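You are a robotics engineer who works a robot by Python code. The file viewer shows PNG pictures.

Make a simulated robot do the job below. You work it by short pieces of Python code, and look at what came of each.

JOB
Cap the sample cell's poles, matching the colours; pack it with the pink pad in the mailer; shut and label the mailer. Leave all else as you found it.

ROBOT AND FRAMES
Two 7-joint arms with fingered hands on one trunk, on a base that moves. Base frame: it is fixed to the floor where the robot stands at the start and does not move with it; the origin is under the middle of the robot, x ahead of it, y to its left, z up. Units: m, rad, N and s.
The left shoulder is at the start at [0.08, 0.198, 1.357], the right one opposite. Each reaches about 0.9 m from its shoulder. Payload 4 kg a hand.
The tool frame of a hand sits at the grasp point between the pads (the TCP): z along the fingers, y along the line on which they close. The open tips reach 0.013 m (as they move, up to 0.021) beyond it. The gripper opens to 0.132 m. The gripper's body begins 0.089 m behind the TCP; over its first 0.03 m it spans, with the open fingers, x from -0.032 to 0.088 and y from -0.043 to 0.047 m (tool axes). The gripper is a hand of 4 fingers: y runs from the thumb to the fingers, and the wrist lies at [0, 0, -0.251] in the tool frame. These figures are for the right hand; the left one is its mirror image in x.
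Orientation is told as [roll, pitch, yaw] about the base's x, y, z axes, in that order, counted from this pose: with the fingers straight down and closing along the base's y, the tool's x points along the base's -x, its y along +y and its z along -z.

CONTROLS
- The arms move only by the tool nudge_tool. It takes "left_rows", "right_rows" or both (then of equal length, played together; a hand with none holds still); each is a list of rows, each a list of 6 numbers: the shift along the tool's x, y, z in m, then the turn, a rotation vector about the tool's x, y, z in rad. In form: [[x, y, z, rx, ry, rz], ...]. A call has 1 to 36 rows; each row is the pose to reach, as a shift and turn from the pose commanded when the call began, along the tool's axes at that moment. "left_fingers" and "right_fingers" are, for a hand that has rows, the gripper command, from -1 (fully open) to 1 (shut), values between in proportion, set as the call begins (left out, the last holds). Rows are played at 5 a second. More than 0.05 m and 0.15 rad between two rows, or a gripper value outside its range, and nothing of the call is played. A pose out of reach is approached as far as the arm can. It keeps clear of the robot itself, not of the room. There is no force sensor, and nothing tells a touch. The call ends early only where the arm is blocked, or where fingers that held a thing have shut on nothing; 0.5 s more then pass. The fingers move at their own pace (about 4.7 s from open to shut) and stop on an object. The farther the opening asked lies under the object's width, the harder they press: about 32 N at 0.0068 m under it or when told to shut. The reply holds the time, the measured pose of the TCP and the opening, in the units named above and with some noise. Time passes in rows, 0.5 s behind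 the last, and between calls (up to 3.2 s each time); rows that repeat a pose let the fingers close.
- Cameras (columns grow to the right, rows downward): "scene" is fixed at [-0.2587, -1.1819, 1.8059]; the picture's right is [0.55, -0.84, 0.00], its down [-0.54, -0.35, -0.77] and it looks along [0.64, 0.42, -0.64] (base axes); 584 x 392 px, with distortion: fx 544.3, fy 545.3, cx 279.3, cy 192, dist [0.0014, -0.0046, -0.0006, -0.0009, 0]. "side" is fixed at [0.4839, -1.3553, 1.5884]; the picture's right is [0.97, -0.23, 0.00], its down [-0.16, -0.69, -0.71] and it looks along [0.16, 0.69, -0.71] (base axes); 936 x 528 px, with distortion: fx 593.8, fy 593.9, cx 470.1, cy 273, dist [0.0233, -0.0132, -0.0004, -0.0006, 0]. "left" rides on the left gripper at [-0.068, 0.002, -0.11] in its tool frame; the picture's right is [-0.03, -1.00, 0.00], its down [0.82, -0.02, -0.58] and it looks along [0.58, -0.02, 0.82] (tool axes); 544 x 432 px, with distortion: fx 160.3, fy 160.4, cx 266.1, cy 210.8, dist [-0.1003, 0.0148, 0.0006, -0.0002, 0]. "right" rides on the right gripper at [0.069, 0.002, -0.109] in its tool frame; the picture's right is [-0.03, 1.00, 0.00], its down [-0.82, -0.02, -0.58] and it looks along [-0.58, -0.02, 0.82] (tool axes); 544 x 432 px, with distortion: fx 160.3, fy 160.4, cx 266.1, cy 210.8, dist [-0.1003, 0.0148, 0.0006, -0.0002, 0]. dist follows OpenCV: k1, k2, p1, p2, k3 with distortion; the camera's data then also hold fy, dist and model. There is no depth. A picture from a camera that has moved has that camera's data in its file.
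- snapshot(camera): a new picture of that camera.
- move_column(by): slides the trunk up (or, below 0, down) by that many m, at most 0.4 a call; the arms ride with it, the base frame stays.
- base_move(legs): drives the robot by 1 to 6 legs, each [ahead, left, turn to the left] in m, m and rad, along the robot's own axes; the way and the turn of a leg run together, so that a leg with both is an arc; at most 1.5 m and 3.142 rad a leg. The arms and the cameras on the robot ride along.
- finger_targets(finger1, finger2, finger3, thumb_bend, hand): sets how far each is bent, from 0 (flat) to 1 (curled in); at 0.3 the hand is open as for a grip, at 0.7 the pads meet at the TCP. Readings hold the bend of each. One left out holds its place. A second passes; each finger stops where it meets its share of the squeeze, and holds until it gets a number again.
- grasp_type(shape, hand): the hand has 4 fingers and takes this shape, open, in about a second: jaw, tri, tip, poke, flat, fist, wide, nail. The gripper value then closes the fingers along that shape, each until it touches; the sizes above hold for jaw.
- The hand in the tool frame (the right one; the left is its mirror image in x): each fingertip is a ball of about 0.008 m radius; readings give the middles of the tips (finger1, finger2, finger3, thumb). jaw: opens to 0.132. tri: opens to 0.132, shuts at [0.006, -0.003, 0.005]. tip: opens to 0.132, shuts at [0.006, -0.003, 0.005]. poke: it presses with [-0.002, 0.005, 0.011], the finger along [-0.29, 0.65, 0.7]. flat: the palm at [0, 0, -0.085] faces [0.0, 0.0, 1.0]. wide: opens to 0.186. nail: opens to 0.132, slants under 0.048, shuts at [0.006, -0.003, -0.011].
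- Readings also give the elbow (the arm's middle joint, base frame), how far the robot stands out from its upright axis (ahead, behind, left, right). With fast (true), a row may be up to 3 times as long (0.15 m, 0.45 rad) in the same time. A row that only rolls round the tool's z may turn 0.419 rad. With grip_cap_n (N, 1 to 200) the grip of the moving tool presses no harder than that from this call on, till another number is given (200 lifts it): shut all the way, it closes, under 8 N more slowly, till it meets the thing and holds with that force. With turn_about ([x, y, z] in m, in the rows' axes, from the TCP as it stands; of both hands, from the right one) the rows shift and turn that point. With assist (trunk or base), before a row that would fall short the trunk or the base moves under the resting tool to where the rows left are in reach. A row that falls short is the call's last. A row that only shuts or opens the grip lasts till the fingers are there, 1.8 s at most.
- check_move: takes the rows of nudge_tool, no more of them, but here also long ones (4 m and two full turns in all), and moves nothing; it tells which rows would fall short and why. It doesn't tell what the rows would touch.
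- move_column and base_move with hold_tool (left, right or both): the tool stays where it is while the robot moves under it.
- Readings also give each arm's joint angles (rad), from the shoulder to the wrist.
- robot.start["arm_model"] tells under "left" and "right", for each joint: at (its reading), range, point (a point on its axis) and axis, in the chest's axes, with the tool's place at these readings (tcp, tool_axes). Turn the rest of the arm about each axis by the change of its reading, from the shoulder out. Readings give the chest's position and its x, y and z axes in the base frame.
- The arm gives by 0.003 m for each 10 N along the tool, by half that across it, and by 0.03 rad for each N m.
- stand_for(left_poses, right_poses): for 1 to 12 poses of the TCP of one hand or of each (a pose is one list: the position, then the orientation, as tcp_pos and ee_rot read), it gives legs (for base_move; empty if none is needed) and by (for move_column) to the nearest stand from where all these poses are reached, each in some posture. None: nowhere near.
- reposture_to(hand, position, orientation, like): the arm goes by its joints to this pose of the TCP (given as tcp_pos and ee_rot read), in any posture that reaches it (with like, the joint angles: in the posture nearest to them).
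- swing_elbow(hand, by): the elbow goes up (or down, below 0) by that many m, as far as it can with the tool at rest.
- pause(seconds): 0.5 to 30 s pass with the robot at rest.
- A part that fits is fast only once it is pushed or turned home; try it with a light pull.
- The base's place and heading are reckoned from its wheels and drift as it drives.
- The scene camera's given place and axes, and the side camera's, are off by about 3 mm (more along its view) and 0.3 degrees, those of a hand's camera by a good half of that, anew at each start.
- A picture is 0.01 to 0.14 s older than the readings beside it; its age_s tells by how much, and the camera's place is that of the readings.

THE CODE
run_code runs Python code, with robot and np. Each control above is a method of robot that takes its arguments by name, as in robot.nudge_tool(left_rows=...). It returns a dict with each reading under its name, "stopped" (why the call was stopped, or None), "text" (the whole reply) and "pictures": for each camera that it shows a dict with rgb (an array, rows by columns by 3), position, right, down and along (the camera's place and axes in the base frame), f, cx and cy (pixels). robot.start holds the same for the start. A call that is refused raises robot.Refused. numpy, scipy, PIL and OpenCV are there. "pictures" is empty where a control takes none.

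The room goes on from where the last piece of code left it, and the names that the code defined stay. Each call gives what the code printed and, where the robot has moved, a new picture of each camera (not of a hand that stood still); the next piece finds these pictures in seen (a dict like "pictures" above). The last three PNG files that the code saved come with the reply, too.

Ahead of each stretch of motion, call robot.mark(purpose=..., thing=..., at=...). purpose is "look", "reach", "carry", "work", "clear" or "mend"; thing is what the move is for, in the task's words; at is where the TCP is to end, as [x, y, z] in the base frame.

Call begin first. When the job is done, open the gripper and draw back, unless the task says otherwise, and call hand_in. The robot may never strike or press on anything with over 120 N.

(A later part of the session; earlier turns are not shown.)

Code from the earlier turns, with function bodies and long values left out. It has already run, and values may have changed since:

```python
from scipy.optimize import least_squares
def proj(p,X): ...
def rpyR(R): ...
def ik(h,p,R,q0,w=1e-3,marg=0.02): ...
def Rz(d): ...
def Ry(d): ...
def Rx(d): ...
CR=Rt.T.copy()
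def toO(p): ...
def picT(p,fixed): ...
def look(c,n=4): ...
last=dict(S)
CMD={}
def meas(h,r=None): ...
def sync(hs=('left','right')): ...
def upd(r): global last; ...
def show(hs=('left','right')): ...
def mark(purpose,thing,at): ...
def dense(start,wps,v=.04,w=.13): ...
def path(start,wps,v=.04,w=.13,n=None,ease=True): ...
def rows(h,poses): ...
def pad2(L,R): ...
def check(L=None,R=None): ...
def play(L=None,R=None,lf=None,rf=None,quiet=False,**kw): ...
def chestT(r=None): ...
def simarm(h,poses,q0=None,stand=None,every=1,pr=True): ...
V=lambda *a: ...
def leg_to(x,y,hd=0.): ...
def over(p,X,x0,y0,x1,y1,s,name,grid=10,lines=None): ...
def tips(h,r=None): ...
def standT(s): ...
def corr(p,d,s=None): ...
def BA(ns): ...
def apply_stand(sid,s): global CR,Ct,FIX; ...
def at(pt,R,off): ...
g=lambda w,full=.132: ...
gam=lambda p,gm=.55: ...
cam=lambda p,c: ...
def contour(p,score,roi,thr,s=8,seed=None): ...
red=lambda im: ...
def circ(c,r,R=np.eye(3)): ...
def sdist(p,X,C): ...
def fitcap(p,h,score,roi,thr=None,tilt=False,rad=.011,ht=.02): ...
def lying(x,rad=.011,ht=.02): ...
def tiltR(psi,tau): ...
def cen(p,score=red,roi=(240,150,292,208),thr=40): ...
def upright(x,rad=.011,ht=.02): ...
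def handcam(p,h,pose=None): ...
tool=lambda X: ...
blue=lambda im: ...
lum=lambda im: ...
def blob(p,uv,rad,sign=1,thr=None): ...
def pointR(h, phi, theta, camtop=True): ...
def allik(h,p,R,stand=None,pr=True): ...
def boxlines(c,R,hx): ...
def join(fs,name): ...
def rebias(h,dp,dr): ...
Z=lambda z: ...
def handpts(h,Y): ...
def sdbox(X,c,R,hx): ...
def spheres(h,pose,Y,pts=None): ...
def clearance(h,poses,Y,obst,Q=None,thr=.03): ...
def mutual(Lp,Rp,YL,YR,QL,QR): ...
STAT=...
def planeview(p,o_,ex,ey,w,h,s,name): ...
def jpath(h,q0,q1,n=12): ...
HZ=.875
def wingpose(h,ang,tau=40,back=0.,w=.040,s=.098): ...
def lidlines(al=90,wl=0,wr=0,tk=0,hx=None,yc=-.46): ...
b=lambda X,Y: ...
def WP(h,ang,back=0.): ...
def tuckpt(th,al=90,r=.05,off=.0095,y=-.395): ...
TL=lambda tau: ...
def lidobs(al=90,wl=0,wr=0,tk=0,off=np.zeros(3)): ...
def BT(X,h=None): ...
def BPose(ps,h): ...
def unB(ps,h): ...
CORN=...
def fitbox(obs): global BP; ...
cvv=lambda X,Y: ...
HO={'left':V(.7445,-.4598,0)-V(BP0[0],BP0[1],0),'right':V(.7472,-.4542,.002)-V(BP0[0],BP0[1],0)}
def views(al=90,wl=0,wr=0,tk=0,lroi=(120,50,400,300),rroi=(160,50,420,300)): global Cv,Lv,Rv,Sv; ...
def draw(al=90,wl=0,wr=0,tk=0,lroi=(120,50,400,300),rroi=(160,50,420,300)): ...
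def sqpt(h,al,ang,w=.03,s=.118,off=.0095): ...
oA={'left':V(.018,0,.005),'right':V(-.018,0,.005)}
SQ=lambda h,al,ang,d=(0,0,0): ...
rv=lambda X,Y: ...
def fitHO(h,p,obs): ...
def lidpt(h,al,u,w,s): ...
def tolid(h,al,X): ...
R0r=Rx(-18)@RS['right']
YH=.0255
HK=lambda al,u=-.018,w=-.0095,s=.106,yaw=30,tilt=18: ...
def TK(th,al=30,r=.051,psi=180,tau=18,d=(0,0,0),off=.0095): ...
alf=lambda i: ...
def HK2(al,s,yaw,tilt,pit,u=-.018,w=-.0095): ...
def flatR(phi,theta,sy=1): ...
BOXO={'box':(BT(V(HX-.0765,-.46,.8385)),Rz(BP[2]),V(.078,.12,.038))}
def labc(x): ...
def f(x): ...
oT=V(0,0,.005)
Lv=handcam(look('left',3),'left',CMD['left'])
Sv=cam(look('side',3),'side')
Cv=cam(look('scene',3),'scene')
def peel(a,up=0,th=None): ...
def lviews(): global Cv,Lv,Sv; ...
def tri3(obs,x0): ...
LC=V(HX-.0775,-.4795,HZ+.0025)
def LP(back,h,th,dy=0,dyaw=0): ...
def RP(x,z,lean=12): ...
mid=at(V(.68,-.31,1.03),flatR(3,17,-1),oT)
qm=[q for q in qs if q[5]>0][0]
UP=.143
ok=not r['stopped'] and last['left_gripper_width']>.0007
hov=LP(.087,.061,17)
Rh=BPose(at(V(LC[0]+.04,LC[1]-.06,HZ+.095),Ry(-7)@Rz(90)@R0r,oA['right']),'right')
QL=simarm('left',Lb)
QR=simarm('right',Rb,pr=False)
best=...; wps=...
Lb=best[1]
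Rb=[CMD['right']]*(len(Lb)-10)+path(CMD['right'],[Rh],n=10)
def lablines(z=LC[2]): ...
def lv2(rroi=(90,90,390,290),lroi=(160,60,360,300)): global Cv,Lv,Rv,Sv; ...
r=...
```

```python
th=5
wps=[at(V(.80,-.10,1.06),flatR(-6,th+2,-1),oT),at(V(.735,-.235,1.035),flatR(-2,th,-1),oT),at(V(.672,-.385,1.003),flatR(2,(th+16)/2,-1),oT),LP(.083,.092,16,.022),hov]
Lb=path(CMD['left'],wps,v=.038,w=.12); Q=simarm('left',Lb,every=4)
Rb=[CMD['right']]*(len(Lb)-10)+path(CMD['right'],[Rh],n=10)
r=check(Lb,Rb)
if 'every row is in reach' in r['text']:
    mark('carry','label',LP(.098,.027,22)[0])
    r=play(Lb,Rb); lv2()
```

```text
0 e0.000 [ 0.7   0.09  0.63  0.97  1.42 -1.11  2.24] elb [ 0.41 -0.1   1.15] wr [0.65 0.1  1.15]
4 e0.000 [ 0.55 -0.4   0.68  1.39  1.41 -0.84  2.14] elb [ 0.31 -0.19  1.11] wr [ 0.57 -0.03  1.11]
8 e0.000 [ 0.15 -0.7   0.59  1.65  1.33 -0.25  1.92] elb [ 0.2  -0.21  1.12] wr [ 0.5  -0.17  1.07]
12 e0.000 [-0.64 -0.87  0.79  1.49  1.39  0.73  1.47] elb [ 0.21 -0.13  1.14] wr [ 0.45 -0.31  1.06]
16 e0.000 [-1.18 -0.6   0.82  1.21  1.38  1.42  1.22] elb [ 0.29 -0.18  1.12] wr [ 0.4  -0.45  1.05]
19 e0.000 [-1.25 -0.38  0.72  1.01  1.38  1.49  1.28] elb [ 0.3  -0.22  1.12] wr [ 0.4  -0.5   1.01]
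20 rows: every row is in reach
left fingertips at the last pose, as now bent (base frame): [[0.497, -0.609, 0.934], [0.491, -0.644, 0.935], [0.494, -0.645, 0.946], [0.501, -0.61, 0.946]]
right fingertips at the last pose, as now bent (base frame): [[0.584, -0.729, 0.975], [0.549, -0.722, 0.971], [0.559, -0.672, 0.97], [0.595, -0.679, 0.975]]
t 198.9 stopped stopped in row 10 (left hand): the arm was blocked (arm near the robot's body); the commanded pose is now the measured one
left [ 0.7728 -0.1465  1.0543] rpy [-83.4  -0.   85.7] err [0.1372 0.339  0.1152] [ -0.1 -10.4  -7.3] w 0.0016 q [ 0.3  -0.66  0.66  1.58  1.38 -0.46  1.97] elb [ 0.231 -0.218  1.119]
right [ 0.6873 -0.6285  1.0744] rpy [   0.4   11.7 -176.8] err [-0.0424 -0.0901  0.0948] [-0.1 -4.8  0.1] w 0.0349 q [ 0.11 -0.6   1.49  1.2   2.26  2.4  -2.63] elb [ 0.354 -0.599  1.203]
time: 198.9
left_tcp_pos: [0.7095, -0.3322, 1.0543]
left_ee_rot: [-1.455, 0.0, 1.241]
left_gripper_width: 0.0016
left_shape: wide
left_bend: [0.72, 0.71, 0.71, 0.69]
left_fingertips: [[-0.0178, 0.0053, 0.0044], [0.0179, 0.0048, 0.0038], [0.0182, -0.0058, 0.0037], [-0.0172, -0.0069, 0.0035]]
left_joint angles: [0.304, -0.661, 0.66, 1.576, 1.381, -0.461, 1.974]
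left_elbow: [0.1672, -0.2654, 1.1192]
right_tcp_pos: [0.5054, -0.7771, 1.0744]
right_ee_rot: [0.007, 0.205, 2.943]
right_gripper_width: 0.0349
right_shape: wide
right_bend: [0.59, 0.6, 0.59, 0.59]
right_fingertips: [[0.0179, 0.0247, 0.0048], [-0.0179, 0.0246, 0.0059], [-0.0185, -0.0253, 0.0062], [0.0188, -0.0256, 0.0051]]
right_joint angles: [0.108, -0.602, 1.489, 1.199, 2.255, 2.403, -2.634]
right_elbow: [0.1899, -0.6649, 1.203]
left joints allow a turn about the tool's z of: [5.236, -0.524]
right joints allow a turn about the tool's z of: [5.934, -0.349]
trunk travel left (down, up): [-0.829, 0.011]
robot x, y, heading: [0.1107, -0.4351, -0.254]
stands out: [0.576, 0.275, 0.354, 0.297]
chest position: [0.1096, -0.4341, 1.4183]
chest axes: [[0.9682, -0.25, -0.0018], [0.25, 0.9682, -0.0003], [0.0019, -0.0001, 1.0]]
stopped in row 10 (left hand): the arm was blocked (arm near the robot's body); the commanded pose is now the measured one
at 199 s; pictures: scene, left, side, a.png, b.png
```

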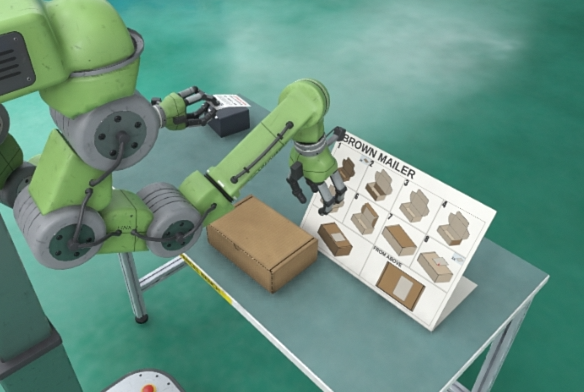

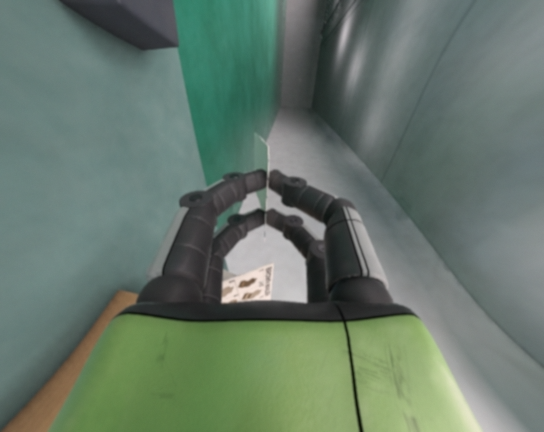

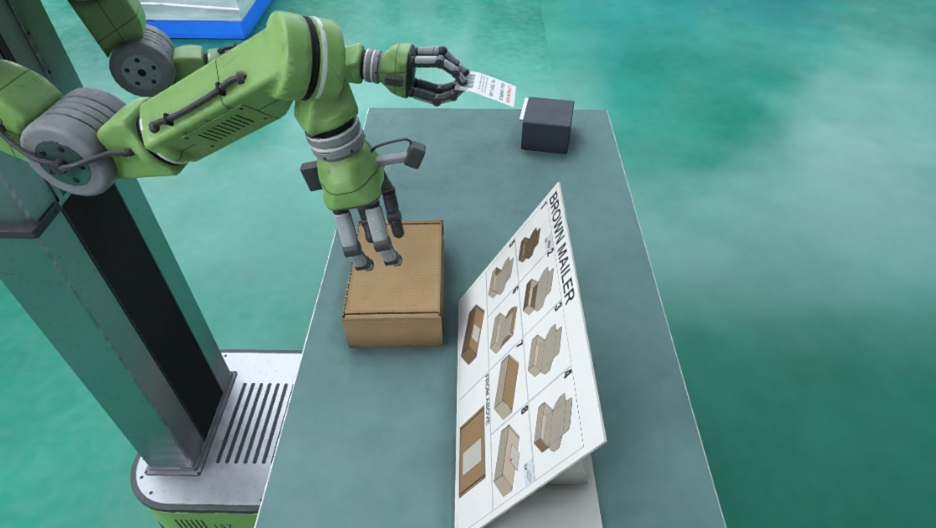

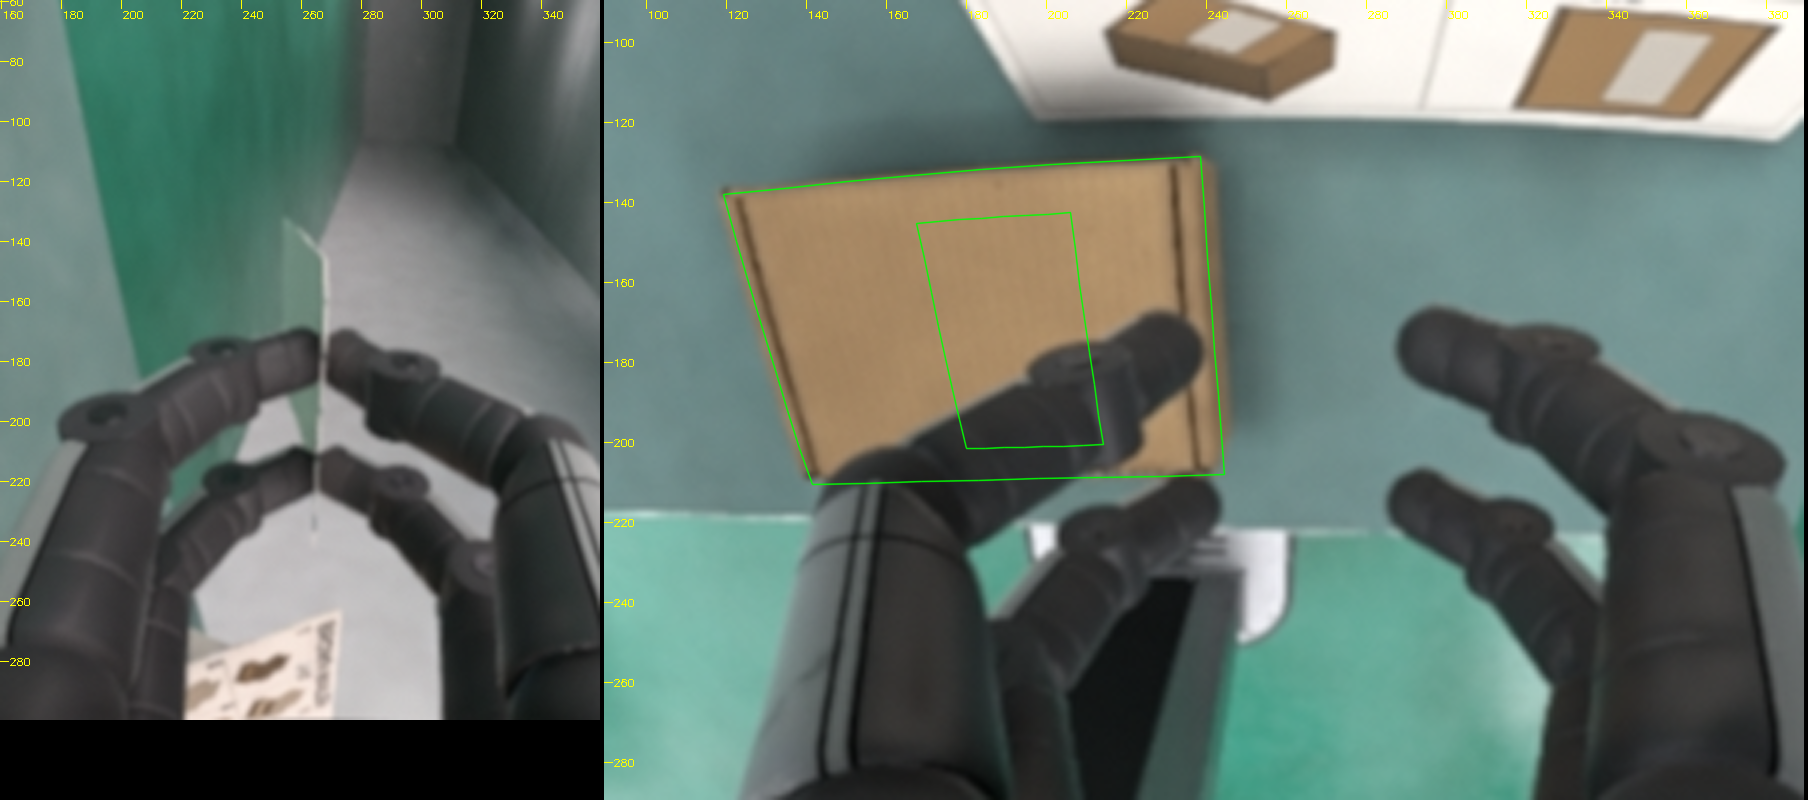

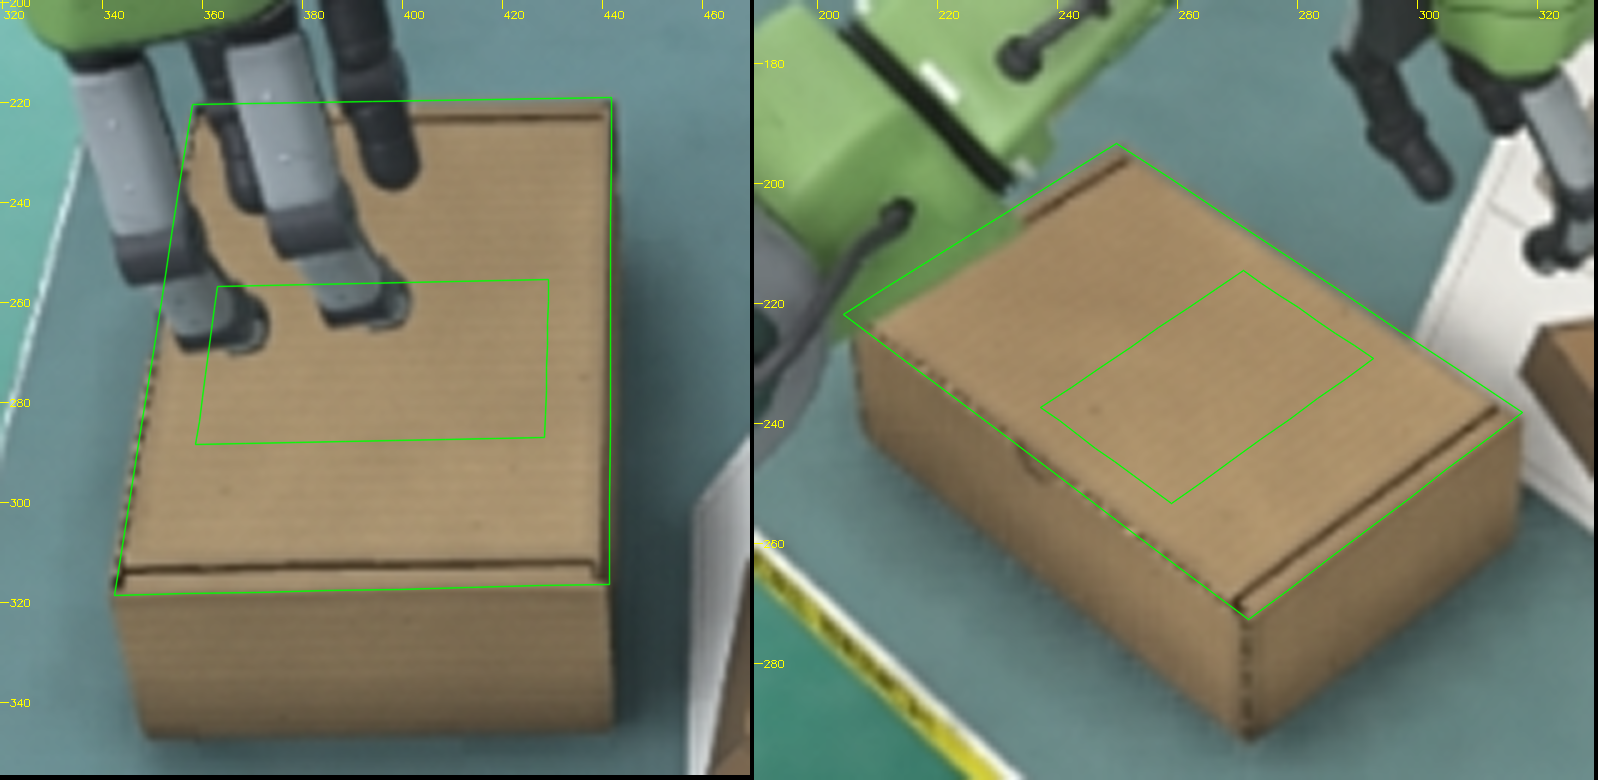

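```python
def labpts(ps):
    p,R=ps; pin=p+R@oT; f=R[:,2]*V(1,1,0); f/=np.linalg.norm(f); l=np.cross(V(0,0,1),f); th=np.arcsin(-R[2,2])+np.radians(12.5)
    return np.array([pin+.1*(f*np.cos(th)-V(0,0,np.sin(th)))+s*.038*l for s in(-1,1)])
Rh=BPose(at(V(LC[0]+.04,LC[1]-.06,HZ+.095),Ry(-7)@Rz(90)@R0r,oA['right']),'right')
for th in(3,5,7):
    wps=[at(V(.815,-.21,1.048),flatR(-3,th,-1),oT),at(V(.795,-.305,1.035),flatR(0,th+1,-1),oT),at(V(.715,-.405,1.008),flatR(2,11,-1),oT),LP(.075,.094,16,.018),hov]
    Lt=path(CMD['left'],wps,v=.034,w=.12); Q=simarm('left',Lt,pr=(th==5)); qq=np.array([q[0] for q in Q]); print(th,len(Lt),qq[:,1].min().round(2),qq[-1].round(2),'label-card',min(sdbox(labpts(p),*STAT['card']).min() for p in Lt).round(3))
```

```text
3 15 -0.68 [-1.25 -0.42  0.83  0.9   1.37  1.48  1.32] label-card 0.062
0 e0.000 [ 0.23 -0.65  0.68  1.53  1.32 -0.37  2.  ] elb [ 0.24 -0.21  1.12] wr [ 0.54 -0.14  1.08]
1 e0.000 [ 0.12 -0.63  0.74  1.44  1.23 -0.23  2.02] elb [ 0.25 -0.2   1.12] wr [ 0.55 -0.17  1.08]
2 e0.000 [-0.01 -0.66  0.84  1.33  1.16 -0.06  2.  ] elb [ 0.26 -0.2   1.13] wr [ 0.56 -0.2   1.07]
3 e0.000 [-0.15 -0.75  1.03  1.16  1.2   0.14  1.88] elb [ 0.26 -0.19  1.14] wr [ 0.56 -0.24  1.07]
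4 e0.000 [-0.29 -0.79  1.12  1.07  1.25  0.33  1.76] elb [ 0.27 -0.19  1.15] wr [ 0.55 -0.27  1.06]
5 e0.000 [-0.43 -0.79  1.15  1.02  1.28  0.5   1.67] elb [ 0.27 -0.19  1.16] wr [ 0.54 -0.31  1.06]
6 e0.000 [-0.55 -0.8   1.19  0.98  1.32  0.64  1.59] elb [ 0.28 -0.19  1.16] wr [ 0.52 -0.34  1.06]
7 e0.000 [-0.68 -0.81  1.21  0.96  1.34  0.8   1.52] elb [ 0.28 -0.18  1.16] wr [ 0.5  -0.37  1.06]
8 e0.000 [-0.81 -0.8   1.22  0.93  1.34  0.95  1.46] elb [ 0.28 -0.18  1.16] wr [ 0.48 -0.39  1.06]
9 e0.000 [-0.93 -0.78  1.22  0.9   1.35  1.1   1.42] elb [ 0.29 -0.19  1.16] wr [ 0.46 -0.42  1.06]
10 e0.000 [-1.04 -0.75  1.22  0.86  1.35  1.24  1.38] elb [ 0.29 -0.19  1.16] wr [ 0.44 -0.44  1.05]
11 e0.000 [-1.15 -0.69  1.2   0.81  1.36  1.36  1.36] elb [ 0.3  -0.2   1.16] wr [ 0.42 -0.46  1.05]
12 e0.000 [-1.21 -0.61  1.16  0.74  1.36  1.43  1.36] elb [ 0.3  -0.22  1.16] wr [ 0.4  -0.48  1.04]
13 e0.000 [-1.24 -0.54  1.1   0.68  1.36  1.45  1.4 ] elb [ 0.31 -0.23  1.15] wr [ 0.4  -0.49  1.02]
14 e0.000 [-1.25 -0.5   1.07  0.66  1.35  1.45  1.42] elb [ 0.31 -0.24  1.15] wr [ 0.4  -0.5   1.01]
5 15 -0.81 [-1.25 -0.5   1.07  0.66  1.35  1.45  1.42] label-card 0.062
7 15 -0.89 [-1.25 -0.53  1.22  0.46  1.34  1.44  1.5 ] label-card 0.062
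at 199 s; pictures: none, as the robot has not moved
```

```python
th=-1
wps=[at(V(.822,-.21,1.046),flatR(-3,th,-1),oT),at(V(.802,-.305,1.033),flatR(0,th+3,-1),oT),at(V(.72,-.405,1.006),flatR(2,10,-1),oT),LP(.075,.094,16,.018),hov]
Lb=path(CMD['left'],wps,v=.032,w=.12); QL=simarm('left',Lb,every=3); print('label-card',min(sdbox(labpts(p),*STAT['card']).min() for p in Lb).round(3))
Rb=[CMD['right']]*(len(Lb)-9)+path(CMD['right'],[Rh],n=9)
r=check(Lb,Rb)
if 'every row is in reach' in r['text']:
    mark('carry','label',LP(.098,.027,22)[0])
    r=play(Lb,Rb); lv2()
```

```text
0 e0.000 [ 0.24 -0.61  0.63  1.55  1.39 -0.37  1.93] elb [ 0.24 -0.21  1.11] wr [ 0.54 -0.14  1.08]
3 e0.000 [-0.1  -0.15 -0.13  1.84  1.36  0.07  1.75] elb [ 0.26 -0.19  1.08] wr [ 0.56 -0.22  1.04]
6 e0.000 [-0.48 -0.16 -0.07  1.81  1.54  0.57  1.32] elb [ 0.27 -0.18  1.08] wr [ 0.54 -0.32  1.04]
9 e0.000 [-0.84 -0.17 -0.06  1.82  1.51  1.03  1.14] elb [ 0.27 -0.17  1.08] wr [ 0.48 -0.4   1.05]
12 e0.000 [-1.16 -0.11 -0.06  1.75  1.43  1.44  1.05] elb [ 0.29 -0.19  1.08] wr [ 0.41 -0.47  1.05]
15 e0.000 [-1.25 -0.01 -0.09  1.57  1.4   1.53  1.15] elb [ 0.3  -0.21  1.08] wr [ 0.4  -0.5   1.01]
label-card 0.058
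16 rows: left hand would fall short: row 4, 5, 6, 7, 8, 9 (row 4: the arm can't take that pose from this posture; short by 0.014 m and 0.0 rad; another posture of the arm reaches the last pose; with assist the robot looks for a place from which the rows are in reach)
left fingertips at the last pose, as now bent (base frame): [[0.497, -0.607, 0.933], [0.489, -0.642, 0.933], [0.493, -0.643, 0.944], [0.5, -0.608, 0.945]]
right fingertips at the last pose, as now bent (base frame): [[0.582, -0.731, 0.977], [0.547, -0.723, 0.972], [0.557, -0.673, 0.971], [0.593, -0.681, 0.977]]
at 199 s; pictures: scene, side
```

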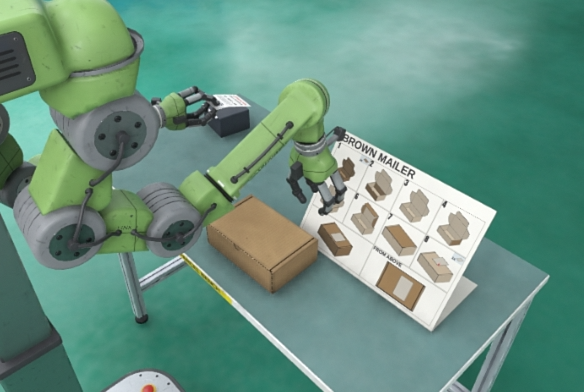

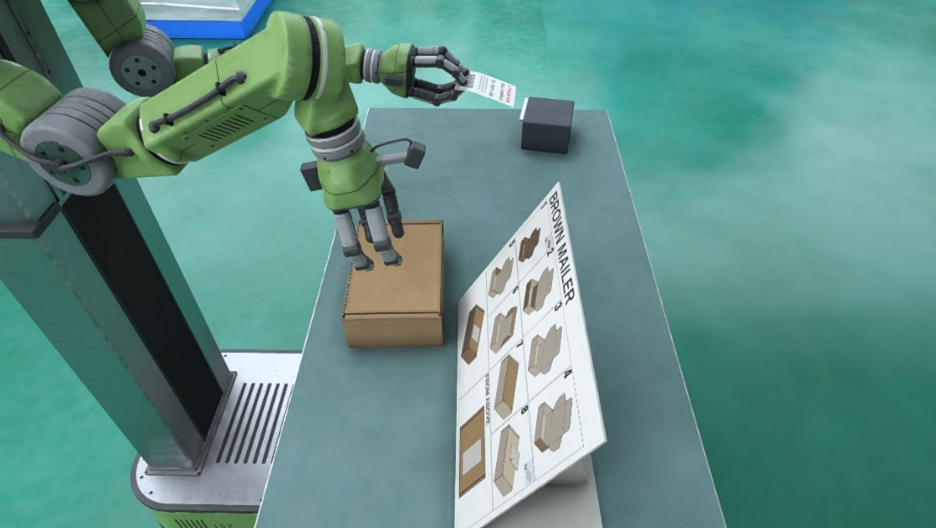

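```python
cands=[]
for th in(2,3,4,5):
    wps=[at(V(.822,-.21,1.046),flatR(-3,th,-1),oT),at(V(.802,-.305,1.033),flatR(0,th+2,-1),oT),at(V(.72,-.405,1.006),flatR(2,11,-1),oT),LP(.075,.094,16,.018),hov]
    Lb=path(CMD['left'],wps,v=.032,w=.12); QL=simarm('left',Lb,pr=False); qq=np.array([q[0] for q in QL]); dev=np.abs(qq[:,2]-.62).max()
    Rb=[CMD['right']]*(len(Lb)-9)+path(CMD['right'],[Rh],n=9)
    r=robot.check_move(left_rows=rows('left',Lb),right_rows=rows('right',Rb)); ok='every row is in reach' in r['text']
    print(th,ok,dev.round(2),'elbow x min',min(q[2][3][0] for q in QL).round(3))
    if ok: cands.append((dev,th,Lb,Rb))
if cands:
    dev,th,Lb,Rb=min(cands,key=lambda c:c[0]); print('use',th)
    mark('carry','label',LP(.098,.027,22)[0])
    r=play(Lb,Rb); lv2()
```

```text
2 True 0.19 elbow x min 0.239
3 True 0.37 elbow x min 0.239
4 True 0.51 elbow x min 0.239
5 True 0.63 elbow x min 0.239
use 2
t 203.2 stopped None
left [ 0.6347 -0.4844  0.9399] rpy [-73.3  -0.1  92.9] err [-0.001   0.0011  0.0008] [ 0.1 -0.3 -0.1] w 0.0018 q [-1.25 -0.4   0.75  0.98  1.37  1.48  1.3 ] elb [ 0.304 -0.224  1.116]
right [ 0.7297 -0.5406  0.979 ] rpy [   0.1    7.2 -177. ] err [-0.0001 -0.0022 -0.0006] [-0.  -0.2  0. ] w 0.0349 q [-0.13 -0.28  1.13  1.03  2.37  2.17 -2.26] elb [ 0.398 -0.583  1.174]
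at 203 s; pictures: scene, right, left, side, a.png, b.png
```

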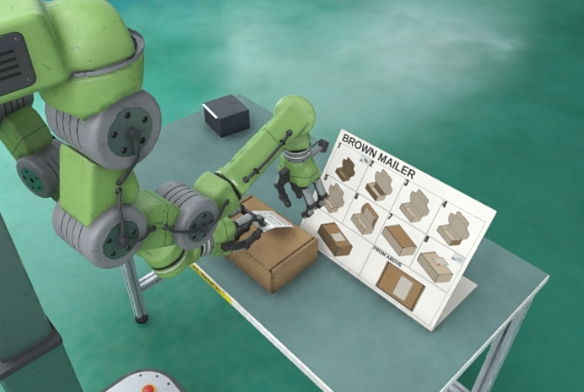

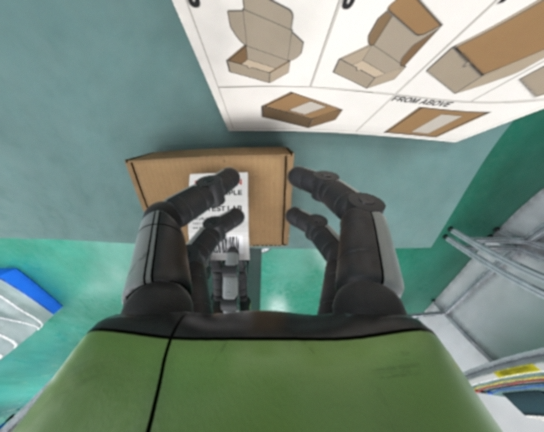

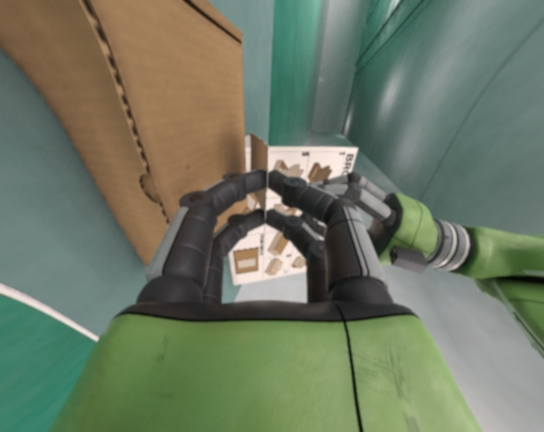

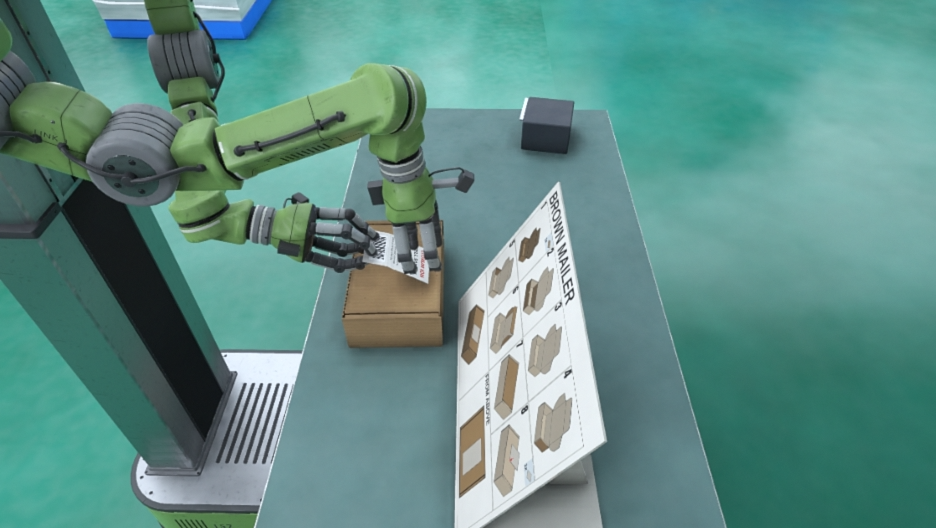

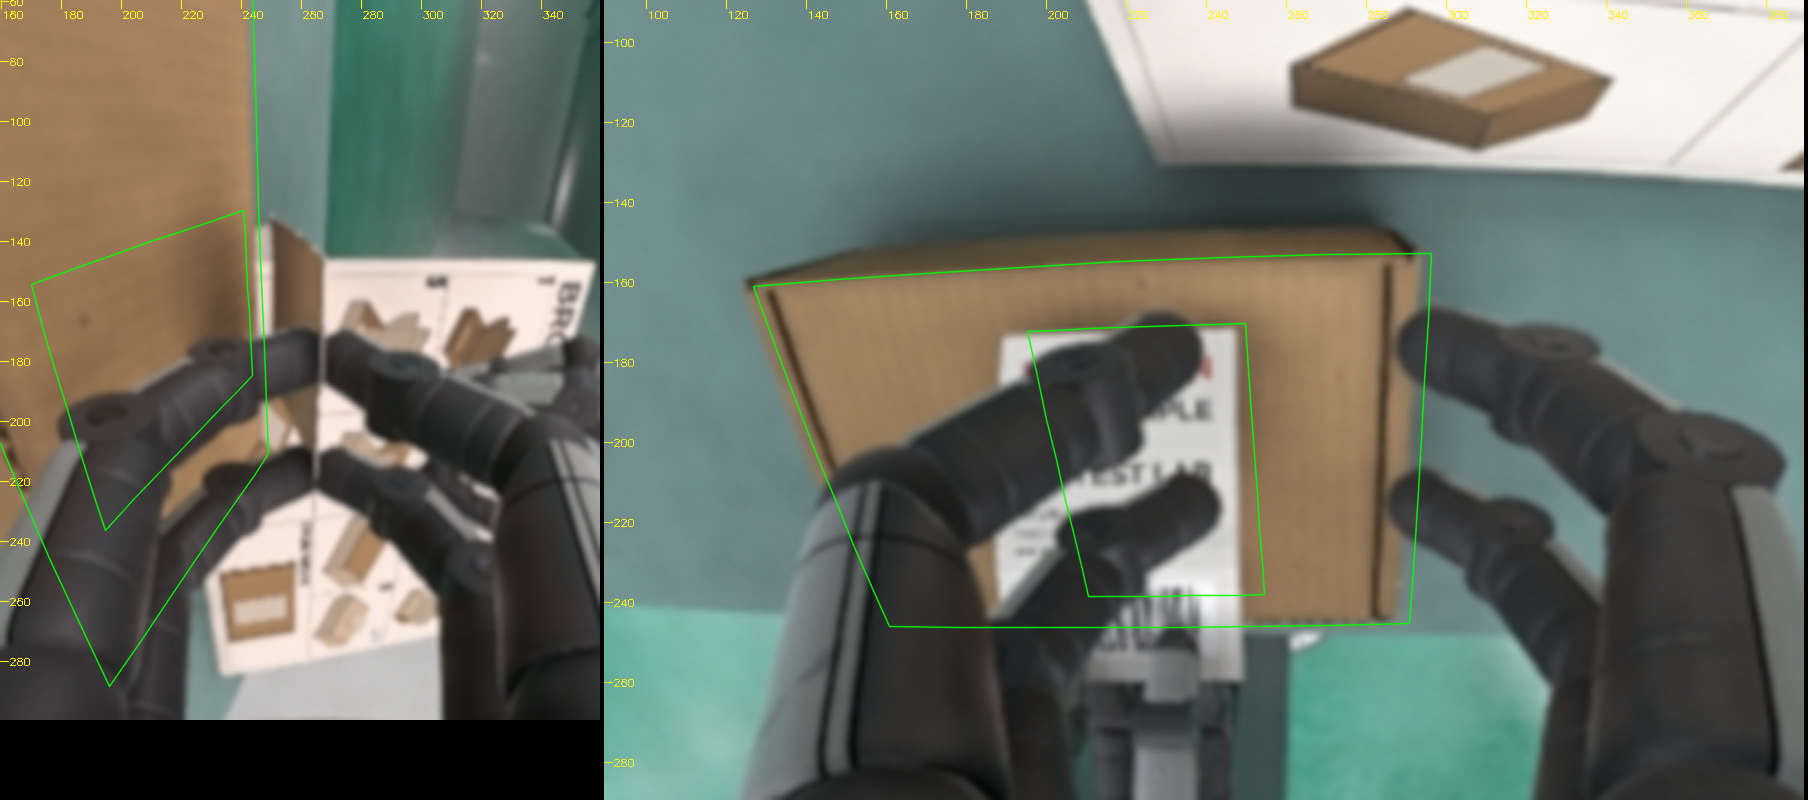

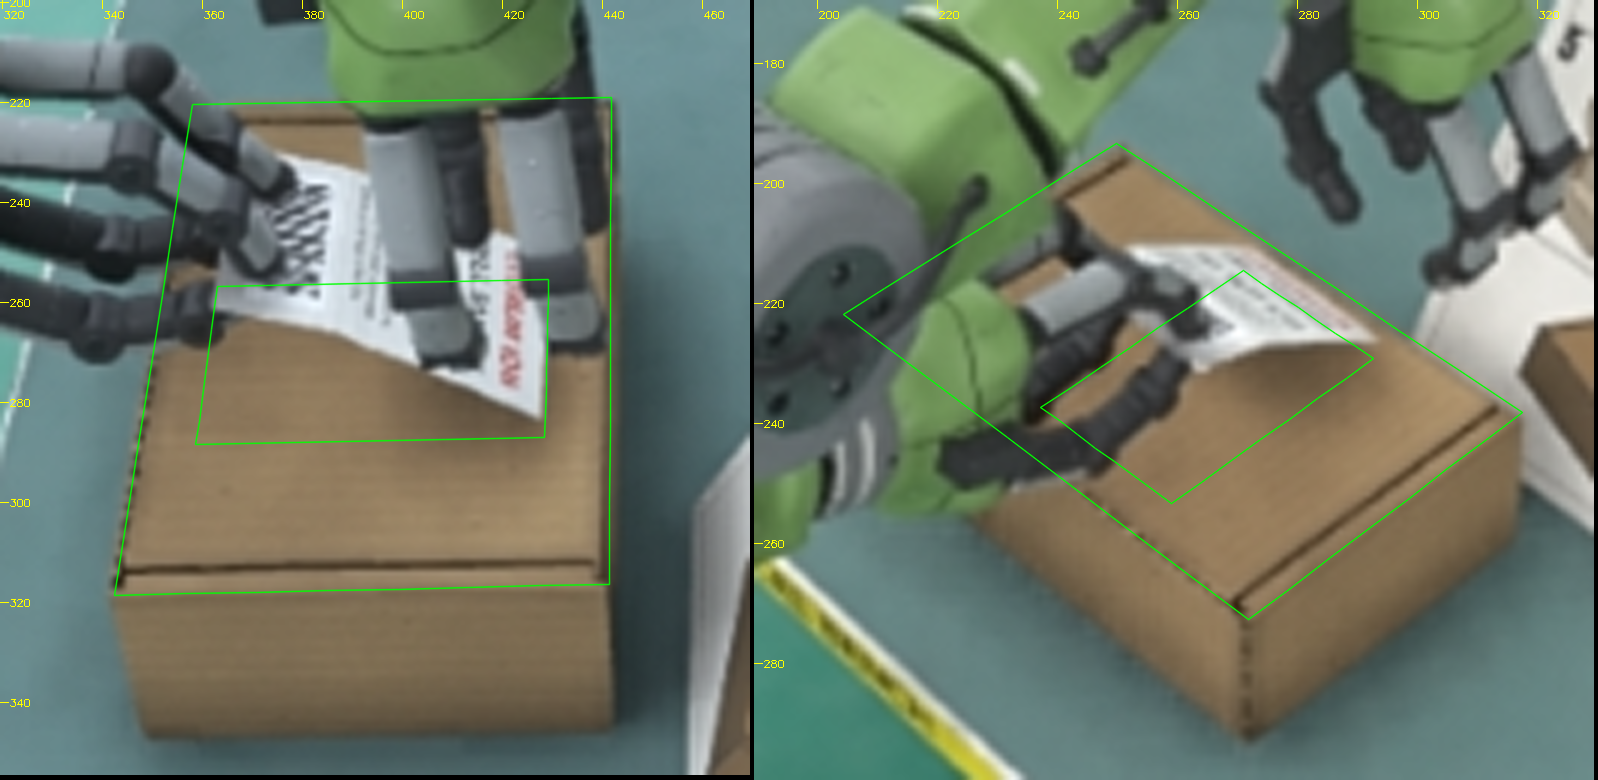

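```python
HO0={k:v.copy() for k,v in HO.items()}
fitHO('right',Rv,[('BLt',(125.0,160.0)),('BRt',(293.5,153.0)),('FRt',(288.3,245.0))])
def tb(obs):
    s=least_squares(lambda X:np.concatenate([proj(p,BT(X,h))-np.array(uv) for p,h,uv in obs]),LC,x_scale=.001); return (s.x-LC).round(4),s.fun.round(1)
print('BL',tb([(Rv,'right',(189.0,173.5)),(Cv,None,(272,210.3))]))
print('BL+left',tb([(Rv,'right',(189.0,173.5)),(Cv,None,(272,210.3)),(Lv,'left',(249.7,131.5))]))
print('BR',tb([(Rv,'right',(247.3,171.3)),(Cv,None,(293.7,226.4)),(Sv,None,(428,284))]))
print('FR',tb([(Rv,'right',(249.5,259.7)),(Cv,None,(263.5,231.7)),(Sv,None,(362.5,261.5))]))
over(Lv,None,70,0,330,280,4,'a.png',20,lines=[BT(l,'left') for l in lablines()])
```

```text
right [0.0025 0.004  0.0019] [-0.2  0.9 -0.1 -0.7  0.3 -0.1 -0.3]
BL (array([0.0594, 0.0367, 0.0145]), array([ 0.1, -0. , -0.2, -0.1]))
BL+left (array([0.0589, 0.0369, 0.0124]), array([ 0.7, -0.1, -0.4,  0.6,  0.6, -0.6]))
BR (array([ 0.0579, -0.0397,  0.0093]), array([ 0.2,  0.1, -0.3,  0.3,  0.3, -0.3]))
FR (array([-0.0436, -0.0402,  0.0637]), array([ 0.2, -0.4, -0.1, -0.4, -0.4, -0.2]))
at 203 s; pictures: a.png
```

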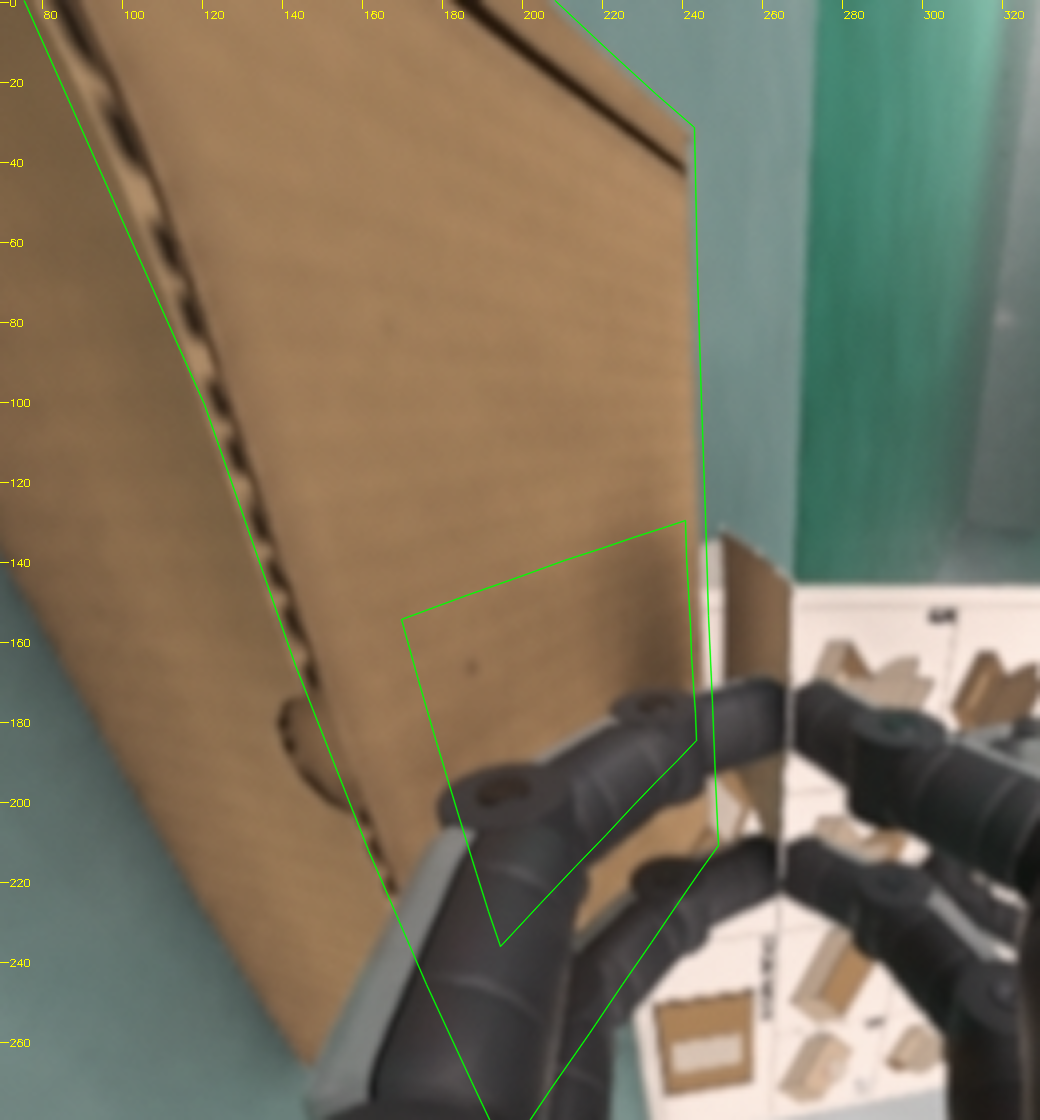

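```python
dy=.0015
Lb=[LP(.0878,.058,17,dy*.6),LP(.088,.053,17,dy),LP(.0893,.047,17.5,dy),LP(.0925,.040,19,dy),LP(.095,.033,20.5,dy),LP(.0965,.0285,21.6,dy),LP(.097,.0265,22,dy)]
xa=LC[0]+.042
Rb=[CMD['right']]*2+path(CMD['right'],[RP(xa,HZ+.05,9),RP(xa,HZ+.02,9)],v=.02,w=.1)+[RP(xa,HZ+z,9) for z in(.015,.0115,.0095,.0086)]
QL=simarm('left',Lb,pr=False);QR=simarm('right',Rb,pr=False); mutual(Lb,Rb,.0063,YH,QL,QR); clearance('right',Rb,YH,STAT,QR,.1); clearance('left',Lb,.0063,BOXO,QL,.1)
r=check(Lb,Rb)
if 'every row is in reach' in r['text']:
    mark('carry','label',Lb[-1][0])
    r=play(Lb,Rb); print(tips('right')); lv2(rroi=(120,110,420,310))
```

```text
mutual (0.03, 13, 'wrist', 'forearm')
right {'table': (0.0765, 13, 'tip'), 'card': (0.0558, 13, 'tip')}
left {'box': (0.0041, 6, 'mid')}
14 rows: every row is in reach
left fingertips at the last pose, as now bent (base frame): [[0.487, -0.603, 0.899], [0.48, -0.639, 0.899], [0.484, -0.639, 0.909], [0.491, -0.604, 0.91]]
right fingertips at the last pose, as now bent (base frame): [[0.597, -0.669, 0.891], [0.562, -0.662, 0.885], [0.572, -0.612, 0.884], [0.608, -0.619, 0.891]]
t 206.4 stopped None
left [ 0.6258 -0.4817  0.9042] rpy [-68.1   0.1  93. ] err [ 0.0001  0.0028 -0.0008] [-0.1 -0.1 -0. ] w 0.0018 q [-1.26 -0.38  0.72  0.95  1.47  1.46  1.33] elb [ 0.301 -0.224  1.116]
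right [ 0.7289 -0.4756  0.8941] rpy [  -0.2    8.7 -177.1] err [ 0.0003 -0.0009  0.0008] [ 0.2  0.3 -0.1] w 0.0349 q [-0.28 -0.18  0.85  1.01  2.52  1.86 -1.93] elb [ 0.395 -0.562  1.145]
[[ 0.7485 -0.4993  0.892 ]
 [ 0.7133 -0.501   0.8855]
 [ 0.7107 -0.4507  0.8863]
 [ 0.7469 -0.449   0.892 ]]
at 206 s; pictures: scene, right, left, side, a.png, b.png
```

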